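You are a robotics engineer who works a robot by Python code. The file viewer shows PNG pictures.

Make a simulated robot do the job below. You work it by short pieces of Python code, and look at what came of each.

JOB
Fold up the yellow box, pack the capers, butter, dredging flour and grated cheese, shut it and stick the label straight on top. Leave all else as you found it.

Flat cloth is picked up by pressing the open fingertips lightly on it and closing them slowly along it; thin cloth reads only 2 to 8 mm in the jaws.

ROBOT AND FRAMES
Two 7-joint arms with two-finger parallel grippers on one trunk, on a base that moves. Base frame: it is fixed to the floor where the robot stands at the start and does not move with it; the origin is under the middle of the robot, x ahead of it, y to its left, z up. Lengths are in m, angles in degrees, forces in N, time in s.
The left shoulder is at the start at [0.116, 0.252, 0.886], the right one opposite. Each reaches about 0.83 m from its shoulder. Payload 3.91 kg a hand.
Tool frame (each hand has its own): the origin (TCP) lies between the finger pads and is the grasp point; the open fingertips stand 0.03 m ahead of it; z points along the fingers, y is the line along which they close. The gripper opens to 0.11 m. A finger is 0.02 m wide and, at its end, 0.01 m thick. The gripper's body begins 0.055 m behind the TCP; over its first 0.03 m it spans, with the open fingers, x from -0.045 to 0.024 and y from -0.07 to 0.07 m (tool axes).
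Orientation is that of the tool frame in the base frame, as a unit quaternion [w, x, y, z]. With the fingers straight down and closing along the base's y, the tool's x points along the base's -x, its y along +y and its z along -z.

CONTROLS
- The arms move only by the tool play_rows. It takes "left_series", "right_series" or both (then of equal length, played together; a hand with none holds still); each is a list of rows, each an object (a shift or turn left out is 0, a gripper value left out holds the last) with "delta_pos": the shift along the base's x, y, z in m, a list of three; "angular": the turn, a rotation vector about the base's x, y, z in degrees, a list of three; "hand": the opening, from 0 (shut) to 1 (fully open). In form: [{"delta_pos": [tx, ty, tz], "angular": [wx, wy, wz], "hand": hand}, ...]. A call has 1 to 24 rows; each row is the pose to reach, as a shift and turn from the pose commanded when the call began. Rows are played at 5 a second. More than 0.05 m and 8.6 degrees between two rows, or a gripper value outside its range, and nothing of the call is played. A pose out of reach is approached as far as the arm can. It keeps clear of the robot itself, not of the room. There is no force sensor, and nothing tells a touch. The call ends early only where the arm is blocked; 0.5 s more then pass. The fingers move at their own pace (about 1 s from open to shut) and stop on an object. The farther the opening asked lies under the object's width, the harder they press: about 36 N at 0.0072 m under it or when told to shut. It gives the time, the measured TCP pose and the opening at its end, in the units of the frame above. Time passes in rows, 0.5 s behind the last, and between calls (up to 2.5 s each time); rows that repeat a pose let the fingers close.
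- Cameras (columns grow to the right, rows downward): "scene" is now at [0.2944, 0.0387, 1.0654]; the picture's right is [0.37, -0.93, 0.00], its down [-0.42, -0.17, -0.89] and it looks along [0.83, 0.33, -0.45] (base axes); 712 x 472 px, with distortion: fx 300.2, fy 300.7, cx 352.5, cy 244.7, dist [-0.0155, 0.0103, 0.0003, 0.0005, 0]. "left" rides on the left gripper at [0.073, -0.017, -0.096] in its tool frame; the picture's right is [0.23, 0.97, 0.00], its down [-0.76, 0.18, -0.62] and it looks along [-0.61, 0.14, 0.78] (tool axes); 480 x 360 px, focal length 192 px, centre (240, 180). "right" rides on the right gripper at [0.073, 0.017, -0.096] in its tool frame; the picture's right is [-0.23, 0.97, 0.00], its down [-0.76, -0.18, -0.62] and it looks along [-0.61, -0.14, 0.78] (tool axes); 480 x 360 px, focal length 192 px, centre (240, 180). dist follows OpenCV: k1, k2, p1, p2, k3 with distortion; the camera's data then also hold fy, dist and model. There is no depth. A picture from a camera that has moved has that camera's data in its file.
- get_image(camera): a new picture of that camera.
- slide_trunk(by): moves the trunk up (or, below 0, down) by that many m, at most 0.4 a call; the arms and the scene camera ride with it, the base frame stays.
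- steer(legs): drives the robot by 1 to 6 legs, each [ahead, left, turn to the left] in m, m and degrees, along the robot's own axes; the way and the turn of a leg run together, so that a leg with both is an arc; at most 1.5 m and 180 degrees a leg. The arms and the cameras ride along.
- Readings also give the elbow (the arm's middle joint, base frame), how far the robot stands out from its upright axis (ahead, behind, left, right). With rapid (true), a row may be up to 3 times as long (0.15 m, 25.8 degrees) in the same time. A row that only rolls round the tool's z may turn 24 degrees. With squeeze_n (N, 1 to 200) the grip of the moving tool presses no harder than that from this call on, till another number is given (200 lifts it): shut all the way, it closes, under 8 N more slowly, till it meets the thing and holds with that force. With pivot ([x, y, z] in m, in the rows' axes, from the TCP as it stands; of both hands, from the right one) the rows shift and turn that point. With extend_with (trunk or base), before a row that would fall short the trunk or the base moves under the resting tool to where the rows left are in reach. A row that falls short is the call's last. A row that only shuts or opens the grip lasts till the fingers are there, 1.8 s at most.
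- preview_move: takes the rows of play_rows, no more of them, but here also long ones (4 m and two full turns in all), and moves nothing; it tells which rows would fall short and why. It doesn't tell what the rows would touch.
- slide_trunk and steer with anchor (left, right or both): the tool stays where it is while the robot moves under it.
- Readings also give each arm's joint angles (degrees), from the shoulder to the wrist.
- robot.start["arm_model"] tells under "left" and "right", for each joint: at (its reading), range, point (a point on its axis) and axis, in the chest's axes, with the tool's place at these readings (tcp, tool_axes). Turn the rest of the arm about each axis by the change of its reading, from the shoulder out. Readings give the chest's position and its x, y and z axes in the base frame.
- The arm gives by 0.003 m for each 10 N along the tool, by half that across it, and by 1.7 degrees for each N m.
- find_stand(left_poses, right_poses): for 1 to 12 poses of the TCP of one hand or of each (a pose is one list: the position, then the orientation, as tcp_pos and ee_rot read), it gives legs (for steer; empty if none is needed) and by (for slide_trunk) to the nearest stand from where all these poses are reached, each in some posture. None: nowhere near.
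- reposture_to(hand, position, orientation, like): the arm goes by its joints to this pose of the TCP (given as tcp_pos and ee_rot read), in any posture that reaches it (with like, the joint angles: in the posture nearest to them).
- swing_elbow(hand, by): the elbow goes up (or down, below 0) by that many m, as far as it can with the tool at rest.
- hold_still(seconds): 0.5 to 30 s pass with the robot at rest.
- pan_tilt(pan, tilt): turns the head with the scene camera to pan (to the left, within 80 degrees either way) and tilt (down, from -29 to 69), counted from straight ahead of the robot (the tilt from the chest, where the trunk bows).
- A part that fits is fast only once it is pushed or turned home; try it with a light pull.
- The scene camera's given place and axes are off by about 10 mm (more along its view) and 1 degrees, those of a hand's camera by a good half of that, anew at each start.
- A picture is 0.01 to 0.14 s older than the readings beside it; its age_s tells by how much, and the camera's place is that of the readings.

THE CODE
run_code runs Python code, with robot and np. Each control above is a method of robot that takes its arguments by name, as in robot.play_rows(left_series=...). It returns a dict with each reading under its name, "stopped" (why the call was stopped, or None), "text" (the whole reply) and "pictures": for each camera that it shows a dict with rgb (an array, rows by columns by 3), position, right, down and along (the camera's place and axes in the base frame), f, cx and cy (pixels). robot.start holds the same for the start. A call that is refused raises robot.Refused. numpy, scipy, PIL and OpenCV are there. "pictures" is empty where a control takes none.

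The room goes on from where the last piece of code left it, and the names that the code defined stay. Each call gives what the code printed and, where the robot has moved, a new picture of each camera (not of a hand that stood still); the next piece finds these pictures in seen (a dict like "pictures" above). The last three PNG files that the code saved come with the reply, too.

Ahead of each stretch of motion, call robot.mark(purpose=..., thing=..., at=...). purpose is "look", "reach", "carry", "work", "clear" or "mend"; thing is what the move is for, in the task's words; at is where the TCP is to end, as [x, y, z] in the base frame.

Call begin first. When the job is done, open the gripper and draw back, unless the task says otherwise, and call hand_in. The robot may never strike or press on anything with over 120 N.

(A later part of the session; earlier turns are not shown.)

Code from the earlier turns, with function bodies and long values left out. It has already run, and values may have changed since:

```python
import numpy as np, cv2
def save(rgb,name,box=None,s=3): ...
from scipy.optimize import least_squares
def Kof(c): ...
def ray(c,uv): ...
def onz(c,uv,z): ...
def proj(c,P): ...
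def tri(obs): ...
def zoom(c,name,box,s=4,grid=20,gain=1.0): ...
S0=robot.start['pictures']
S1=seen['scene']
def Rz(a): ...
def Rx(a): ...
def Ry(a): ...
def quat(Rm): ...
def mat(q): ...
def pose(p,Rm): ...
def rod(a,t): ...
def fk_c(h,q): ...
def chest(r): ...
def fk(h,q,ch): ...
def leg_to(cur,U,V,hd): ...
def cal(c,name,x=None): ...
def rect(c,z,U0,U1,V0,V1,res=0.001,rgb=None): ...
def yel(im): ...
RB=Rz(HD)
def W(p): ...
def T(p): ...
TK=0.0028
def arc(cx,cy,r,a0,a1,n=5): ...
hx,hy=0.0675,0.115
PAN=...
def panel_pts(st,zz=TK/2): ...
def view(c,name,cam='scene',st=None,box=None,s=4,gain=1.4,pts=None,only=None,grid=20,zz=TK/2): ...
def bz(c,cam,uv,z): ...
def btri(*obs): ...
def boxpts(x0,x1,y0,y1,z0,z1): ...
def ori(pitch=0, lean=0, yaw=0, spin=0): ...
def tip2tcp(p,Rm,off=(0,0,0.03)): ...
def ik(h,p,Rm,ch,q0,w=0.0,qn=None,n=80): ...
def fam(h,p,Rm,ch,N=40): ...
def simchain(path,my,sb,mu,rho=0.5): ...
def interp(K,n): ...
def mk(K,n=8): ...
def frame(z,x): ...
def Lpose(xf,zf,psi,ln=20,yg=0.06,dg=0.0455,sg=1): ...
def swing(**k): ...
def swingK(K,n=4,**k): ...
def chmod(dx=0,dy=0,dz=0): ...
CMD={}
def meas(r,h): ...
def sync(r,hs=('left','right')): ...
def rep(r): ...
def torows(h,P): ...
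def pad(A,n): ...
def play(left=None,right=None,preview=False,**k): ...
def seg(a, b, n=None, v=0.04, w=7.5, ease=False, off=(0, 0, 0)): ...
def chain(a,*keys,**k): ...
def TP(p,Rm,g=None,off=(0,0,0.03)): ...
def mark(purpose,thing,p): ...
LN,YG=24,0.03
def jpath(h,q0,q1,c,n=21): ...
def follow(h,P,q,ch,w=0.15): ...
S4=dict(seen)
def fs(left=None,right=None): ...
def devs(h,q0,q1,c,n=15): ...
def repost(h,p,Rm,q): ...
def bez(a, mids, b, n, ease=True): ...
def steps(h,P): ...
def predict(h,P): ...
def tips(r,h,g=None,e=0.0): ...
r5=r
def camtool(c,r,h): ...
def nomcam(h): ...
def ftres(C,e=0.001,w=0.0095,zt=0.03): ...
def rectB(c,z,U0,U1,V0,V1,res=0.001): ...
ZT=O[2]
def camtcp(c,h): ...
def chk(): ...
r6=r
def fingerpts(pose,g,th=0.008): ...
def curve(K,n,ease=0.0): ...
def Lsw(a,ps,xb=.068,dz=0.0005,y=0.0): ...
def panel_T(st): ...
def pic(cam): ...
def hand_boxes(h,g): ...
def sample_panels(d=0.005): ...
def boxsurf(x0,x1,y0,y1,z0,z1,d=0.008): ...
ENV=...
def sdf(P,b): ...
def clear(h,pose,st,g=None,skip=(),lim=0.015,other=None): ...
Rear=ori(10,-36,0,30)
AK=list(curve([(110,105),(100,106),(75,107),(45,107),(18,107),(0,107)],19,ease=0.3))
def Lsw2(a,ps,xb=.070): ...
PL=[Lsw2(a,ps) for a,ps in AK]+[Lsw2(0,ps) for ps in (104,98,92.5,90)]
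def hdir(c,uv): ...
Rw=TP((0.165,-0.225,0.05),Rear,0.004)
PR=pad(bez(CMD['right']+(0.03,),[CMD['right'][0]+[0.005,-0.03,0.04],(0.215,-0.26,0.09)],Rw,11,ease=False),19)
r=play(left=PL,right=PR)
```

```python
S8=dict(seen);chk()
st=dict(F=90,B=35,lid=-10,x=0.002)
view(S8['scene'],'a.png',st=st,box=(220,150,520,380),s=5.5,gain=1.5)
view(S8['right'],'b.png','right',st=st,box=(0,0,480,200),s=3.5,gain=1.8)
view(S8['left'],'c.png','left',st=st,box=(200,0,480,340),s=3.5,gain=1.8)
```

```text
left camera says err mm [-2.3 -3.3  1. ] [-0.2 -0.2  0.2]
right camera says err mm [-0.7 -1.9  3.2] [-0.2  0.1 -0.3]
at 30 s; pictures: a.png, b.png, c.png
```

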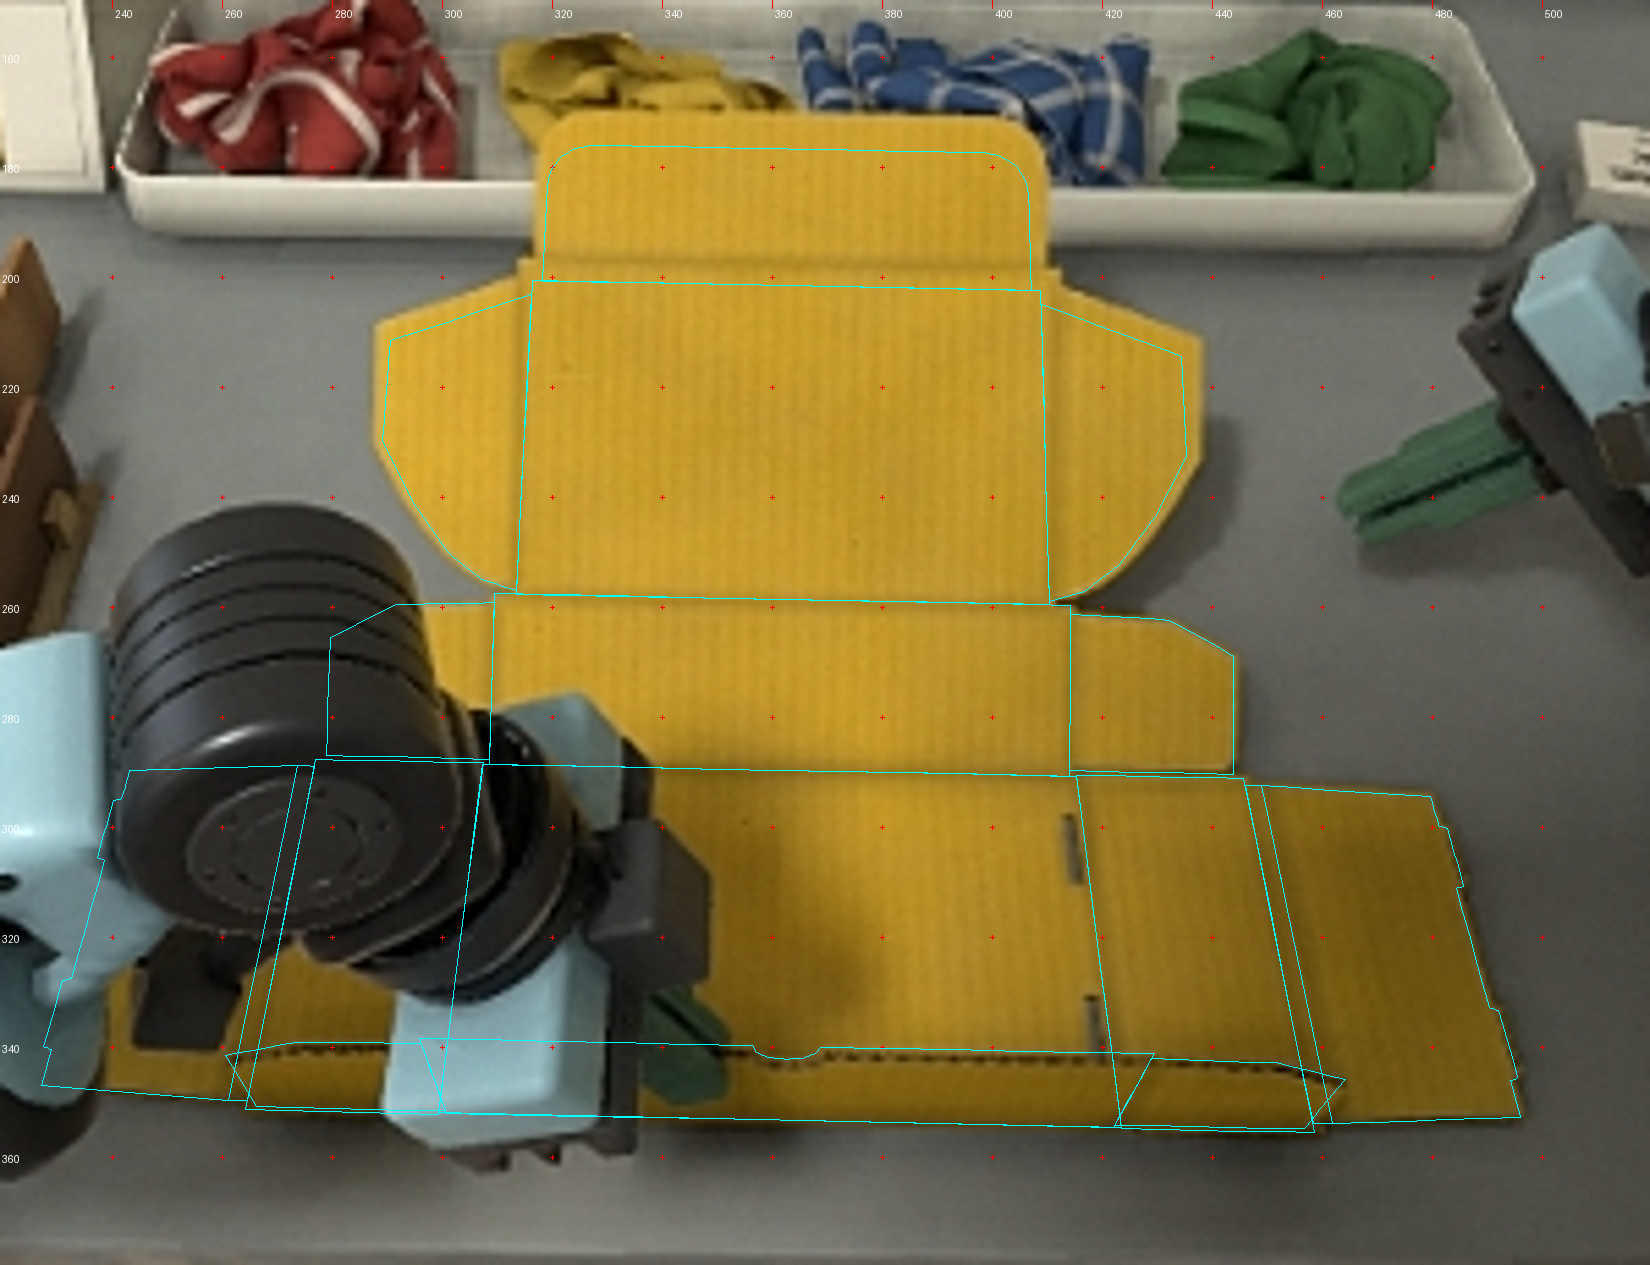

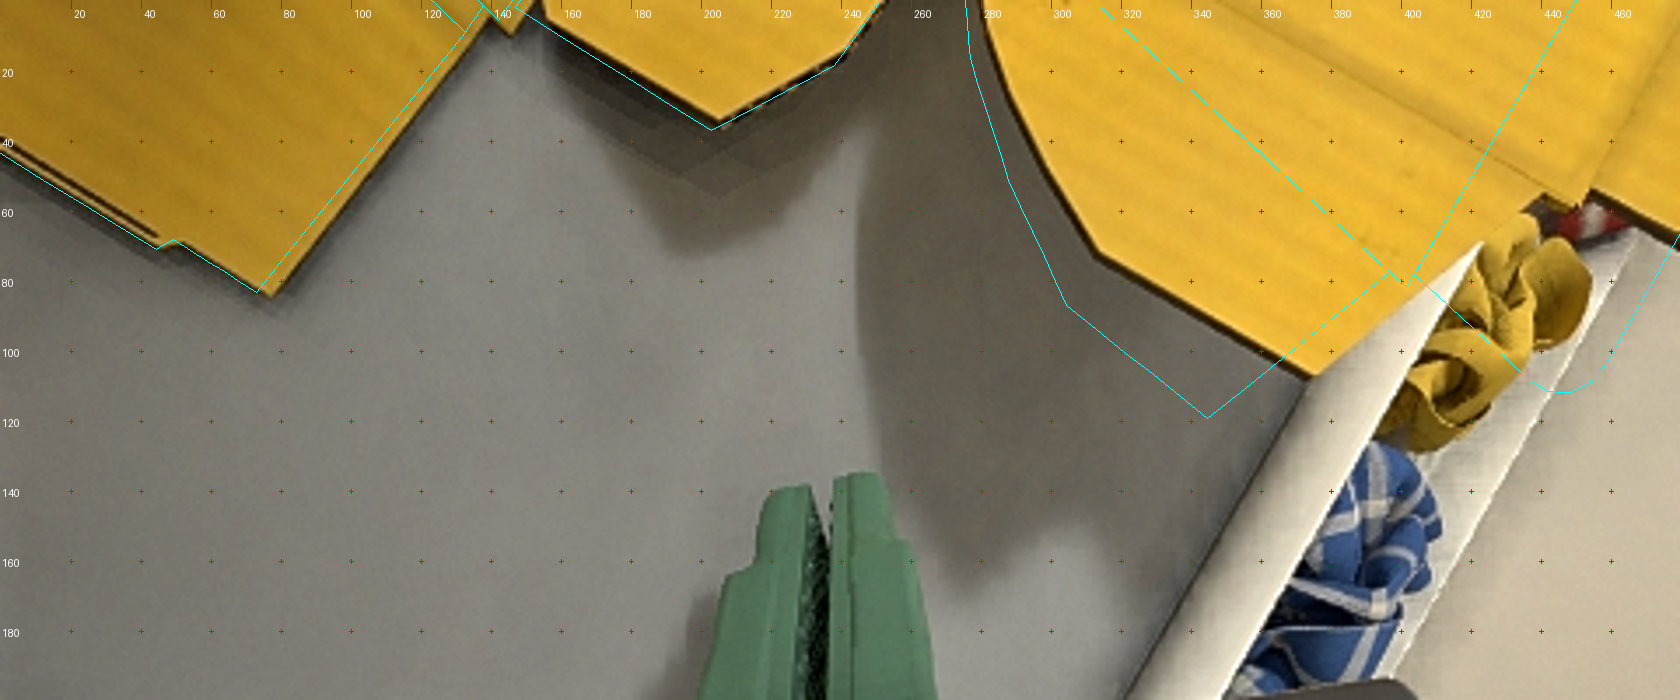

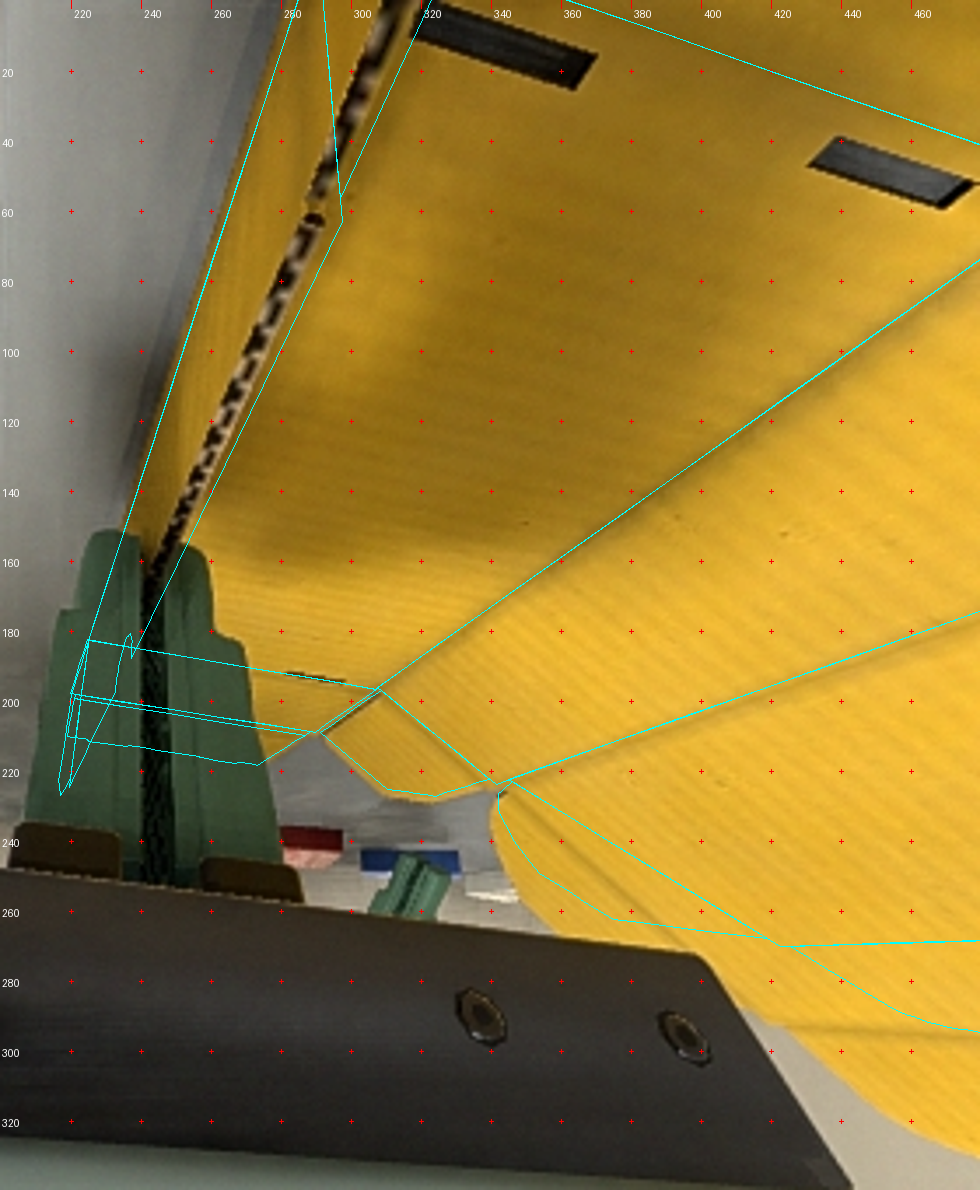

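```python
def chinfo(r):
    c=chest(r);return T(c[0]).round(4),round(float(np.degrees(np.arcsin(-c[1][2,0]))),2),round(float(np.degrees(np.arcsin(c[1][2,1]))),2),round(float(np.degrees(np.arctan2(c[1][1,0],c[1][0,0]))),2)
print(chinfo(r5),chinfo(r6),chinfo(r))
r=robot.hold_still(seconds=4);rep(r);print(chinfo(r))
c=pic('right');a=np.abs(c['rgb'].astype(int)-S8['right']['rgb'].astype(int)).sum(-1)
zoom(c,'a.png',(0,0,480,200),3.5,gain=1.8)
def fitst(st,keys,obs,prior=None,sig=None):
    # obs: (picture, camera, panel, flat xy, pixel)
    def res(x):
        s=dict(st);s.update(zip(keys,x));TT=panel_T(s);e=[]
        for c,cam,k,xy,uv in obs: e.append(proj(cal(c,cam),W(TT[k][0]@np.array([xy[0],xy[1],xy[2] if len(xy)>2 else TK/2])+TT[k][1]))[0]-uv)
        return np.concatenate(e+[[(v-st.get(k,0))/(0.02 if k in 'xyz' else 30) for k,v in zip(keys,x)]])
    so=least_squares(res,[st.get(k,0) for k in keys],x_scale=[0.001 if k in 'xyz' else 1 for k in keys]);s=dict(st);s.update(zip(keys,map(float,so.x)))
    print({k:round(s[k],4 if k in 'xyz' else 1) for k in keys},np.round(so.fun[:2*len(obs)],1).tolist());return s
sc8=S8['scene'];rr8=S8['right']
st=fitst(dict(F=90,B=34),['x','y','yaw','B','lid','tuck','dR','dL'],[(sc8,'scene','base',(.036,-.1095,TK),(414.5,304)),(sc8,'scene','iR',(.0615,-.251,TK),(480,294)),(sc8,'scene','iR',(-.0615,-.251,TK),(496,352.5)),
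(sc8,'scene','lid',(.264,.104,TK),(313.7,196.7)),(sc8,'scene','lid',(.264,-.104,TK),(412.3,198.5)),(sc8,'scene','dL',(.237,.1605,TK),(287.7,208.7)),(sc8,'scene','dR',(.237,-.1605,TK),(438.3,211.5)),(sc8,'scene','tuck',(.325,0,TK),(363,170.2)),
(rr8,'right','dR',(.237,-.1605,TK),(375.5,107)),(rr8,'right','dR',(.195,-.1605,TK),(313,72)),(rr8,'right','eBR',(.115,-.176,TK),(205.3,33.5)),(rr8,'right','iR',(.0615,-.251,TK),(76.5,84))])
```

```text
(array([-0.4186,  0.0094,  0.4116]), 19.0, 0.0, 25.22) (array([-0.4187,  0.0097,  0.4114]), 18.97, -0.01, 25.21) (array([-0.4188,  0.0098,  0.4097]), 19.08, 0.01, 25.21)
t 34.5 stopped None
  left tcp [-0.0675  0.0415  0.083 ] tip [-0.0674  0.0293  0.0556] err mm [-1.5 -0.7  2.6] deg [-0.1 -0.1  0.2] gap 0.0025 
     q [61.4, 26.3, -62.8, 114.5, 59.3, -84.0, -19.1] elbow [-0.19  0.39  0.18]
  right tcp [ 0.1587 -0.2433  0.0766] tip [ 0.164  -0.2261  0.0526] err mm [-1.1 -1.   2.7] deg [-0.2  0.  -0.3] gap 0.0035 
     q [89.4, 47.0, -88.6, 70.6, -64.5, 51.3, -136.5] elbow [-0.15 -0.46  0.32]
(array([-0.4189,  0.01  ,  0.4097]), 19.07, 0.0, 25.21)
{'x': 0.0028, 'y': 0.0001, 'yaw': 0.1, 'B': 37.3, 'lid': 2.9, 'tuck': -13.9, 'dR': -1.9, 'dL': -5.5} [-0.3, -0.9, -0.4, -0.6, -0.0, -0.9, 0.1, -0.8, -0.6, -0.8, 0.0, -0.2, -0.5, -0.5, 0.1, -0.1, -2.0, -2.5, 3.7, 1.8, -1.7, 0.7, -1.1, 0.0]
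at 34 s; pictures: scene, a.png
```

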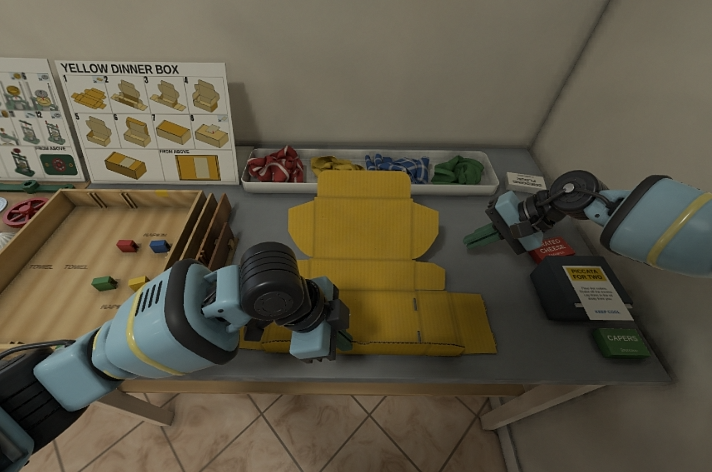

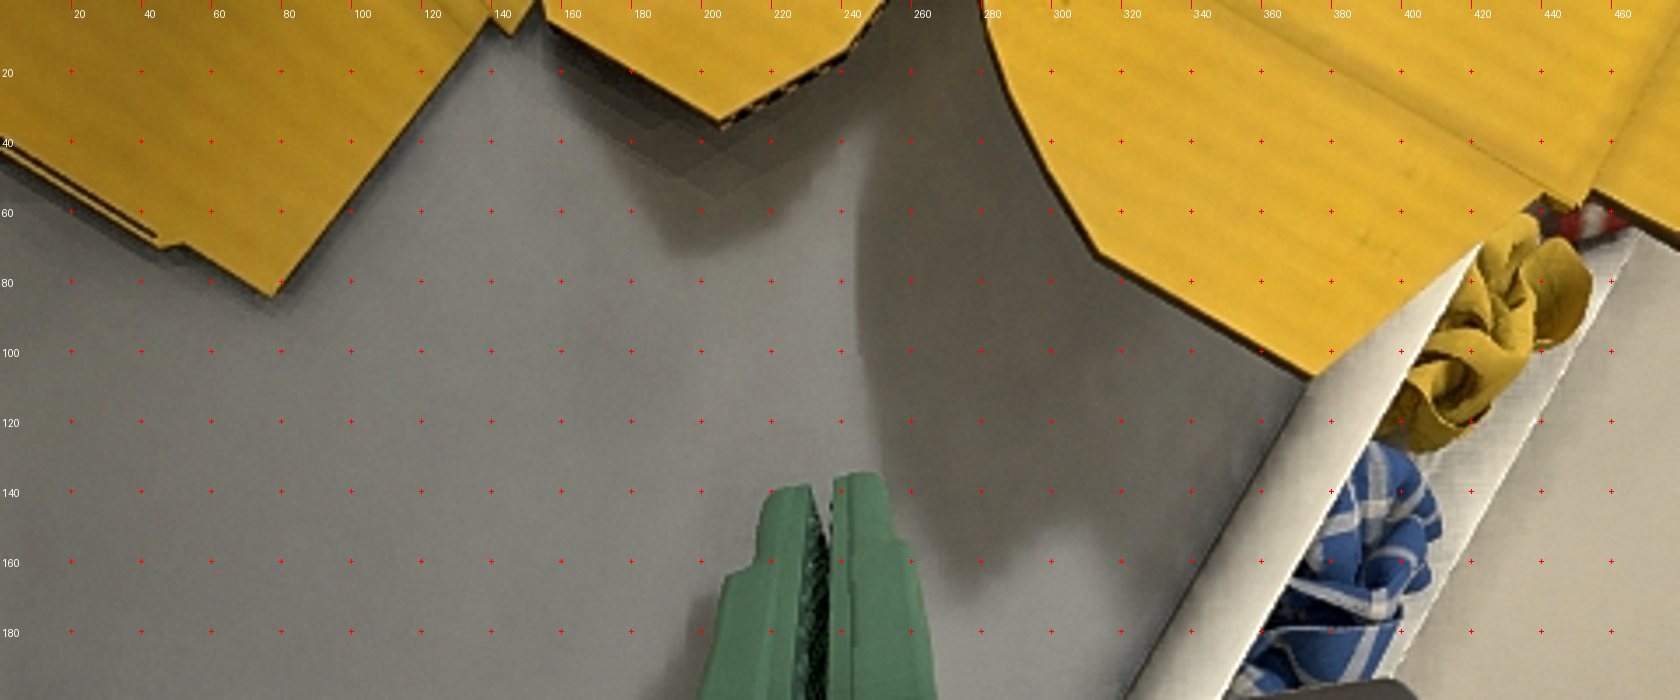

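```python
sync(r)
mark('work','yellow box: let the front wall settle',CMD['left'][0])
r=play(left=[CMD['left']+(0.036,)])
```

```text
t 35.4 stopped None
  left tcp [-0.0664  0.0415  0.0796] tip [-0.0664  0.0292  0.0522] err mm [ 1.1 -0.  -3.4] deg [-0.1  0.2 -0.1] gap 0.0356 
     q [61.4, 26.3, -62.8, 114.3, 59.5, -83.9, -19.3] elbow [-0.19  0.39  0.18]
  right tcp [ 0.1589 -0.2433  0.0768] tip [ 0.1641 -0.226   0.0528] err mm [0.1 0.1 0.2] deg [0. 0. 0.] gap 0.0035 
     q [89.4, 47.0, -88.6, 70.7, -64.5, 51.3, -136.5] elbow [-0.15 -0.46  0.32]
at 35 s; pictures: scene, left
```

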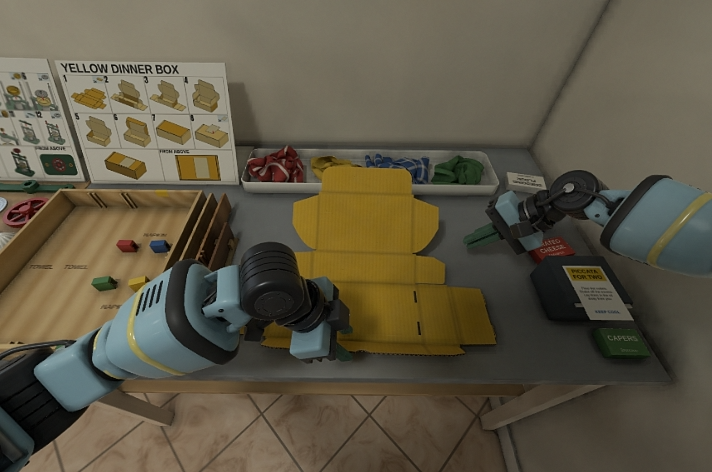

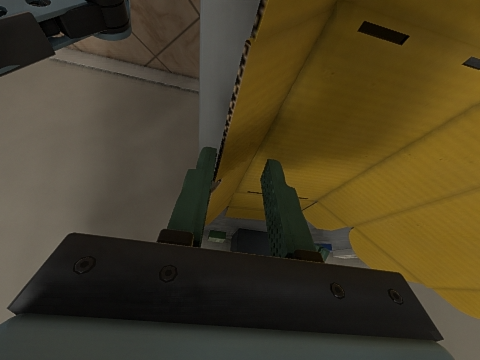

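```python
S9=dict(seen);S9['right']=pic('right')
CMD['left']=meas(r,'left')
st=dict(F=68,B=35,x=0.012)
view(S9['scene'],'a.png',st=st,box=(220,150,520,380),s=5.5,gain=1.5)
view(S9['right'],'b.png','right',st=st,box=(0,0,480,200),s=3.5,gain=1.8)
view(S9['left'],'c.png','left',st=st,box=(150,0,480,340),s=3.5,gain=1.8)
```

```text
at 35 s; pictures: a.png, b.png, c.png
```

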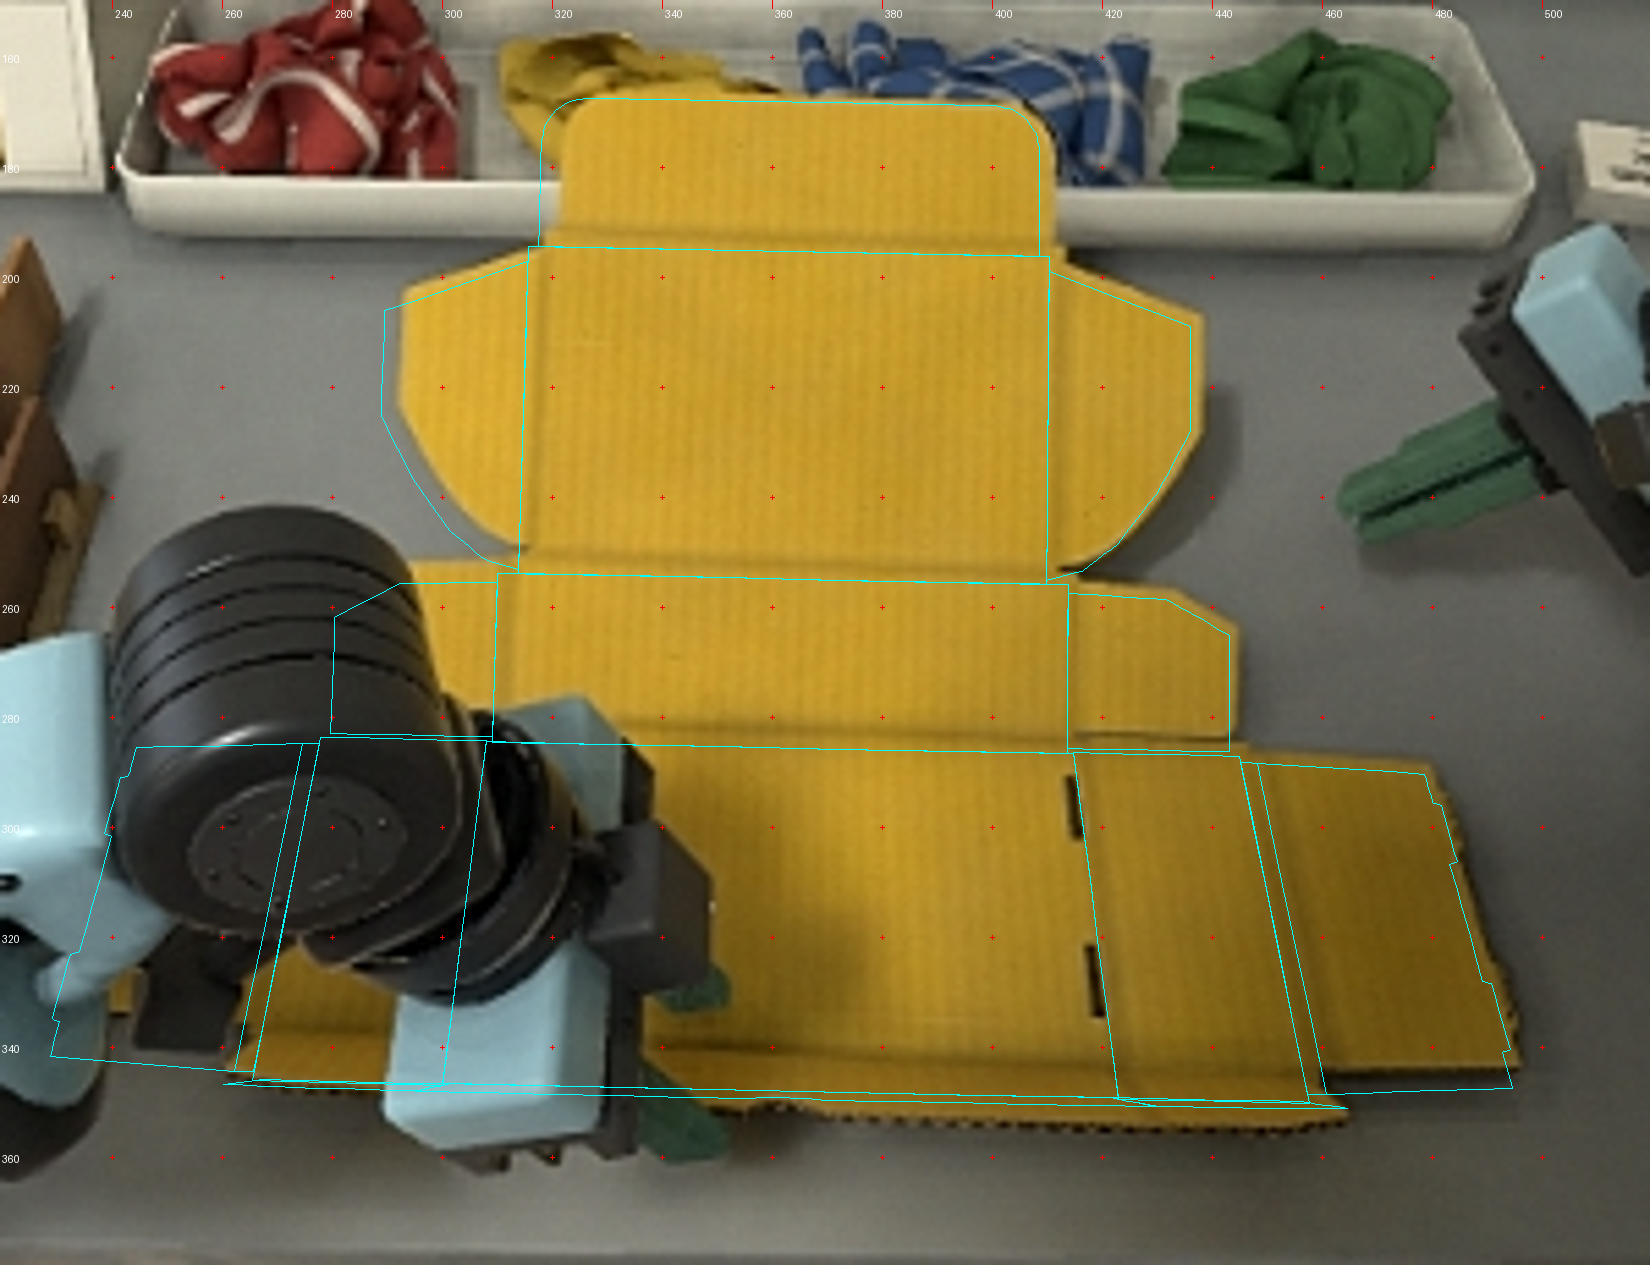

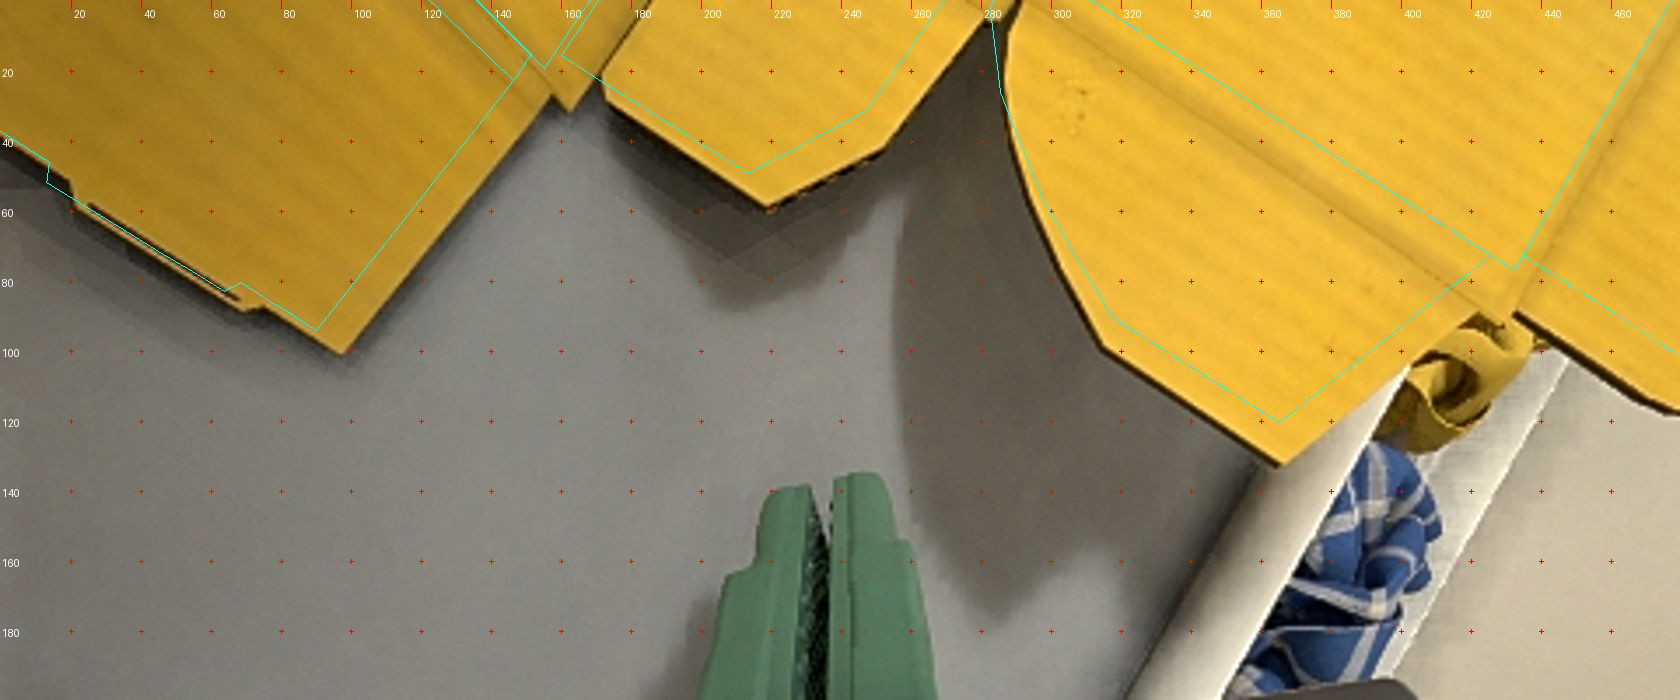

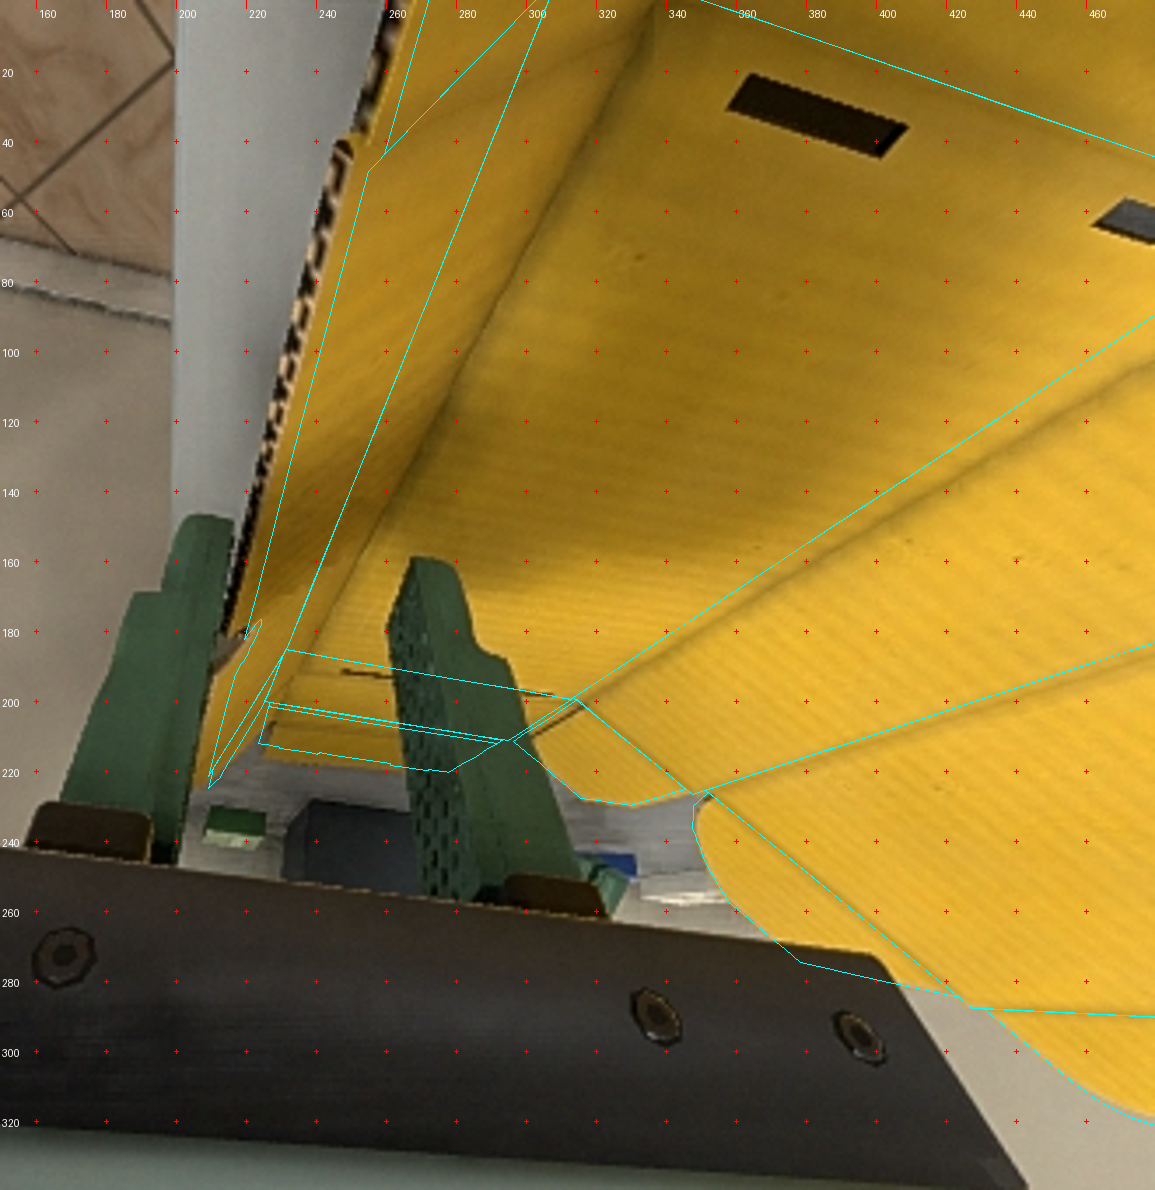

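```python
HZ=0.0028
def panel_T(st):
    out={};Rm=Rz(st.get('yaw',0))@Rx(st.get('roll',0))@Ry(st.get('a',0));h=np.array([hx,0,0]) 
    out['base']=(Rm,np.array([st.get('x',0),st.get('y',0),st.get('z',0)])+Rz(st.get('yaw',0))@h-Rm@h)
    for k,(par,hp,ax,_) in PAN.items():
        if par is None: continue
        Rp,tp=out[par];Ri=rod(np.array(ax,float),np.radians(st.get(k,0)));h=np.array([hp[0],hp[1],HZ])
        out[k]=(Rp@Ri,tp+Rp@(h-Ri@h))
    return out
s9,r9,l9=S9['scene'],S9['right'],S9['left']
st=fitst(dict(F=60,B=34,x=.018,a=4),['x','y','yaw','a','F','B','lid','tuck'],[(s9,'scene','base',(.036,-.1095,TK),(414.8,296.3)),(s9,'scene','base',(-.036,-.1095,TK),(418.6,328)),(s9,'scene','iR',(.0615,-.251,TK),(479.5,288.5)),(s9,'scene','iR',(-.0615,-.251,TK),(496,343.3)),
(s9,'scene','dL',(.237,.1605,TK),(293,202.3)),(s9,'scene','dR',(.237,-.1605,TK),(438.3,207)),(s9,'scene','tuck',(.325,0,TK),(366,167.3)),(s9,'scene','F',(-.1328,-.1124),(429,354.7)),
(r9,'right','dR',(.237,-.1605,TK),(365.5,132)),(r9,'right','dR',(.195,-.1605,TK),(315,98.5)),(r9,'right','eBR',(.115,-.176,TK),(219,58)),(r9,'right','iR',(.0615,-.251,TK),(97,100.5)),
(l9,'left','base',(-.036,.1095,TK),(384,32.3)),(l9,'left','F',(-.1328,.1124),(247.5,39)),(l9,'left','F',(-.1328,.0105),(213.5,181))])
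st9=st
```

```text
{'x': 0.0213, 'y': -0.0003, 'yaw': -1.2, 'a': 3.1, 'F': 50.9, 'B': 37.2, 'lid': 0.6, 'tuck': -9.7} [-0.7, -0.5, -0.8, -0.2, -0.5, -0.3, -1.0, 0.0, -0.5, -0.5, -0.8, -0.3, -0.1, -0.1, 0.6, 0.6, -0.9, -0.8, 3.7, 2.4, -0.6, 0.6, -1.7, -0.8, 0.4, -1.2, -0.2, 1.0, -0.3, -0.8]
at 35 s; pictures: none, as the robot has not moved
```

```python
Rh=ori(0,-0,0,0)
hold=TP((0.058,-0.06,TK-0.0035),Rh,0.07)
above=(hold[0]+[0,0,0.02],Rh,0.07)
PR=bez(CMD['right']+(0.004,),[(0.07,-0.26,0.09),(0.05,-0.10,0.13)],above,14)+seg(above,hold,n=3,ease=True)
Lnow=CMD['left']+(0.036,)
for i,x in enumerate(PR):
    c=clear('right',x,st9,other=Lnow)
    if c: print(i,c)
predict('right',PR);print(steps('right',PR))
xc=-0.046
def Lpush(th,rho,ps=80,g=0.036,y=0.042):
    t=np.radians(th);Rm=Lpose(0,0,ps,ln=LN)[1]
    return TP((xc-rho*np.cos(t)-0.003*np.sin(t),y,HZ+rho*np.sin(t)-0.003*np.cos(t)),Rm,g,off=(0.0097,-g/2,0.03))
print(Lnow[0]+Lnow[1]@[0.0097,-.018,.03])
for th,rho in ((60,.056),(90,.052),(120,.048),(155,.048)):
    x=Lpush(th,rho);s=dict(st9,a=0,F=th);print(th,x[0].round(3),clear('left',x,s,other=hold))
```

```text
13 base:f+tip:14
14 base:f+tip:9 oR:f-tip:14 table:f-tip:14
15 base:f+tip:-1 oR:f-tip:10 table:f-tip:4
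16 base:f+tip:-5 oR:f-tip:10 table:f-tip:-1
right err 0.0 margin [74. 43. 47. 47. 61. 40. 38.] step 5.0 end [  94.   20. -100.   83. -103.   73. -112.] elbow end [-0.08 -0.32  0.31] y range -0.48 -0.32
(np.float64(0.022), np.float64(4.3))
[-0.0844  0.038   0.0483]
60 [-0.064  0.045  0.084] F:f-tip:-3
90 [-0.037  0.045  0.089] F:f-tip:1
120 [-0.012  0.045  0.08 ] F:f-tip:2 OTHER:rail:32
155 [0.009 0.045 0.06 ] F:f-tip:1 OTHER:rail:29
at 35 s; pictures: none, as the robot has not moved
```

```python
mark('reach','yellow box floor (room for the right elbow)',hold[0])
r=robot.steer(legs=[[0.0,0.09,0.0]],anchor='both');rep(r);print(r['stands out'],T(r['robot x, y, heading'][:2]+[ZT]),r['robot x, y, heading'],chinfo(r))
sync(r)
PR=bez(CMD['right']+(0.004,),[(0.07,-0.26,0.09),(0.05,-0.10,0.13)],above,14)+seg(above,hold,n=3,ease=True)
predict('right',PR)
```

```text
t 37.9 stopped None
  left tcp [-0.066   0.0399  0.0807] tip [-0.0661  0.0276  0.0533] err mm [ 0.4 -1.6  1.1] deg [ 0.1  0.  -0.1] gap 0.0357 
     q [64.0, 11.8, -66.9, 104.3, 54.3, -84.7, -14.8] elbow [-0.17  0.4   0.18]
  right tcp [ 0.1601 -0.2464  0.0769] tip [ 0.1654 -0.2292  0.0529] err mm [ 1.4 -3.1  0.3] deg [0. 0. 0.] gap 0.0035 
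     q [86.9, 50.5, -83.6, 60.2, -59.2, 59.9, -150.3] elbow [-0.17 -0.39  0.32]
[0.631, 0.28, 0.355, 0.567] [-0.4455  0.0935  0.    ] [0.2708, 0.0227, 25.0] (array([-0.4208,  0.097 ,  0.4113]), 19.09, 0.03, 25.22)
right err 0.0 margin [77. 56. 49. 47. 60. 39. 24.] step 6.0 end [  92.   33.  -98.   89. -104.   73. -119.] elbow end [-0.11 -0.3   0.32] y range -0.42 -0.3
at 38 s; pictures: scene
```

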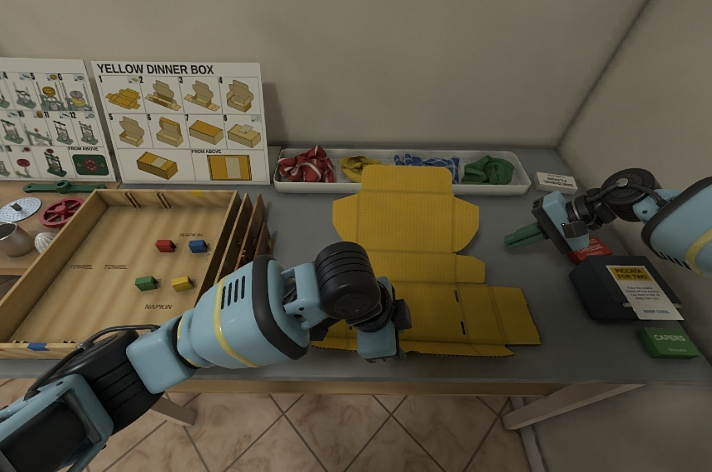

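```python
mark('reach','yellow box floor',hold[0])
r=play(right=PR)
```

```text
t 41.6 stopped None
  left tcp [-0.0663  0.0397  0.0814] tip [-0.0663  0.0273  0.0541] err mm [-0.3 -0.2  0.7] deg [-0.2 -0.1  0.1] gap 0.0355 
     q [64.0, 11.8, -66.9, 104.3, 54.3, -84.7, -14.8] elbow [-0.17  0.4   0.18]
  right tcp [ 0.0559 -0.0586  0.0341] tip [ 0.0559 -0.0586  0.0041] err mm [-2.1  1.4  4.8] deg [-0.  -0.1 -0.3] gap 0.0699 
     q [95.8, 32.7, -102.4, 90.0, -101.8, 70.7, -117.4] elbow [-0.1  -0.3   0.33]
at 42 s; pictures: scene, right
```

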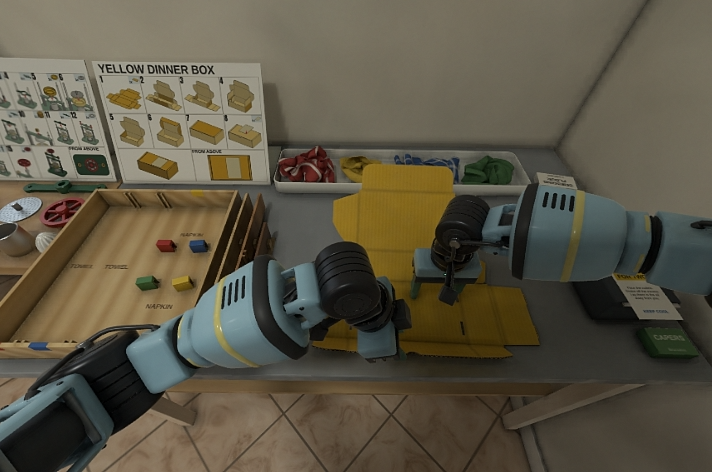

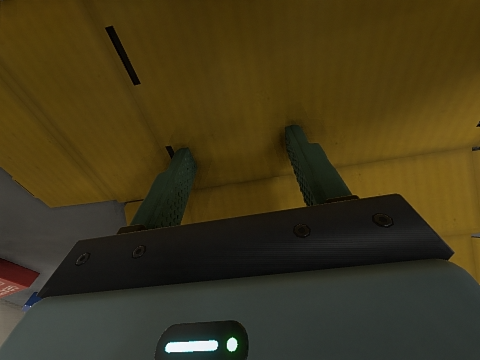

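```python
DZ=0.001
def up(x,d=DZ): return (x[0]+[0,0,d],)+tuple(x[1:])
AK=curve([(58,.058),(85,.053),(112,.049),(136,.048),(155,.048)],14,ease=0.4)
PL=[]
for i,(th,rho) in enumerate(AK): PL.append(up(Lpush(th,rho,ps=90-10*min(1,(i+1)/8))))
first=Lpush(54,.059,ps=90);print(first[0],CMD['left'][0])
print(steps('left',PL));x=play(left=PL,preview=True)
if 'every row' in x['text']:
    mark('work','yellow box: crease the front wall',PL[-1][0]);r=play(left=PL)
```

```text
[-0.0651  0.0453  0.0801] [-0.066   0.0399  0.0807]
(np.float64(0.011), np.float64(1.3))
every row is in reach
t 44.7 stopped None
  left tcp [0.0068 0.044  0.068 ] tip [0.0116 0.0316 0.0411] err mm [-1.8 -1.3  7.2] deg [-0.5 -0.1 -0. ] gap 0.0359 
     q [66.7, 11.4, -67.1, 94.5, 49.3, -76.1, -24.3] elbow [-0.16  0.39  0.19]
  right tcp [ 0.0565 -0.0584  0.0341] tip [ 0.0566 -0.0584  0.0041] err mm [-1.5  1.6  4.8] deg [ 0.1 -0.2 -0.3] gap 0.0697 
     q [95.7, 32.6, -102.4, 89.9, -101.9, 70.6, -117.3] elbow [-0.1  -0.3   0.33]
at 45 s; pictures: scene, left
```

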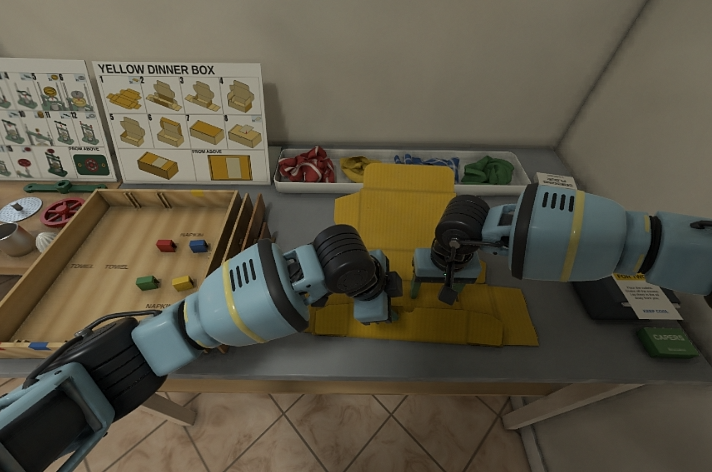

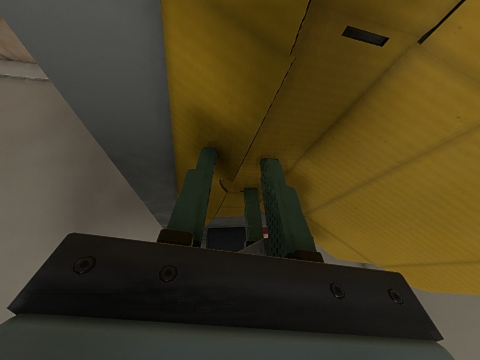

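```python
S10=dict(seen);S10['right']=pic('right');r10=r
st=dict(st9,a=0,F=145)
view(S10['scene'],'a.png',st=st,box=(290,250,560,380),s=6,gain=1.6)
view(S10['left'],'c.png','left',st=st,box=(120,0,480,260),s=4,gain=1.8)
view(S10['right'],'b.png','right',st=st,box=(0,0,480,260),s=3.5,gain=1.8)
```

```text
at 45 s; pictures: a.png, c.png, b.png
```

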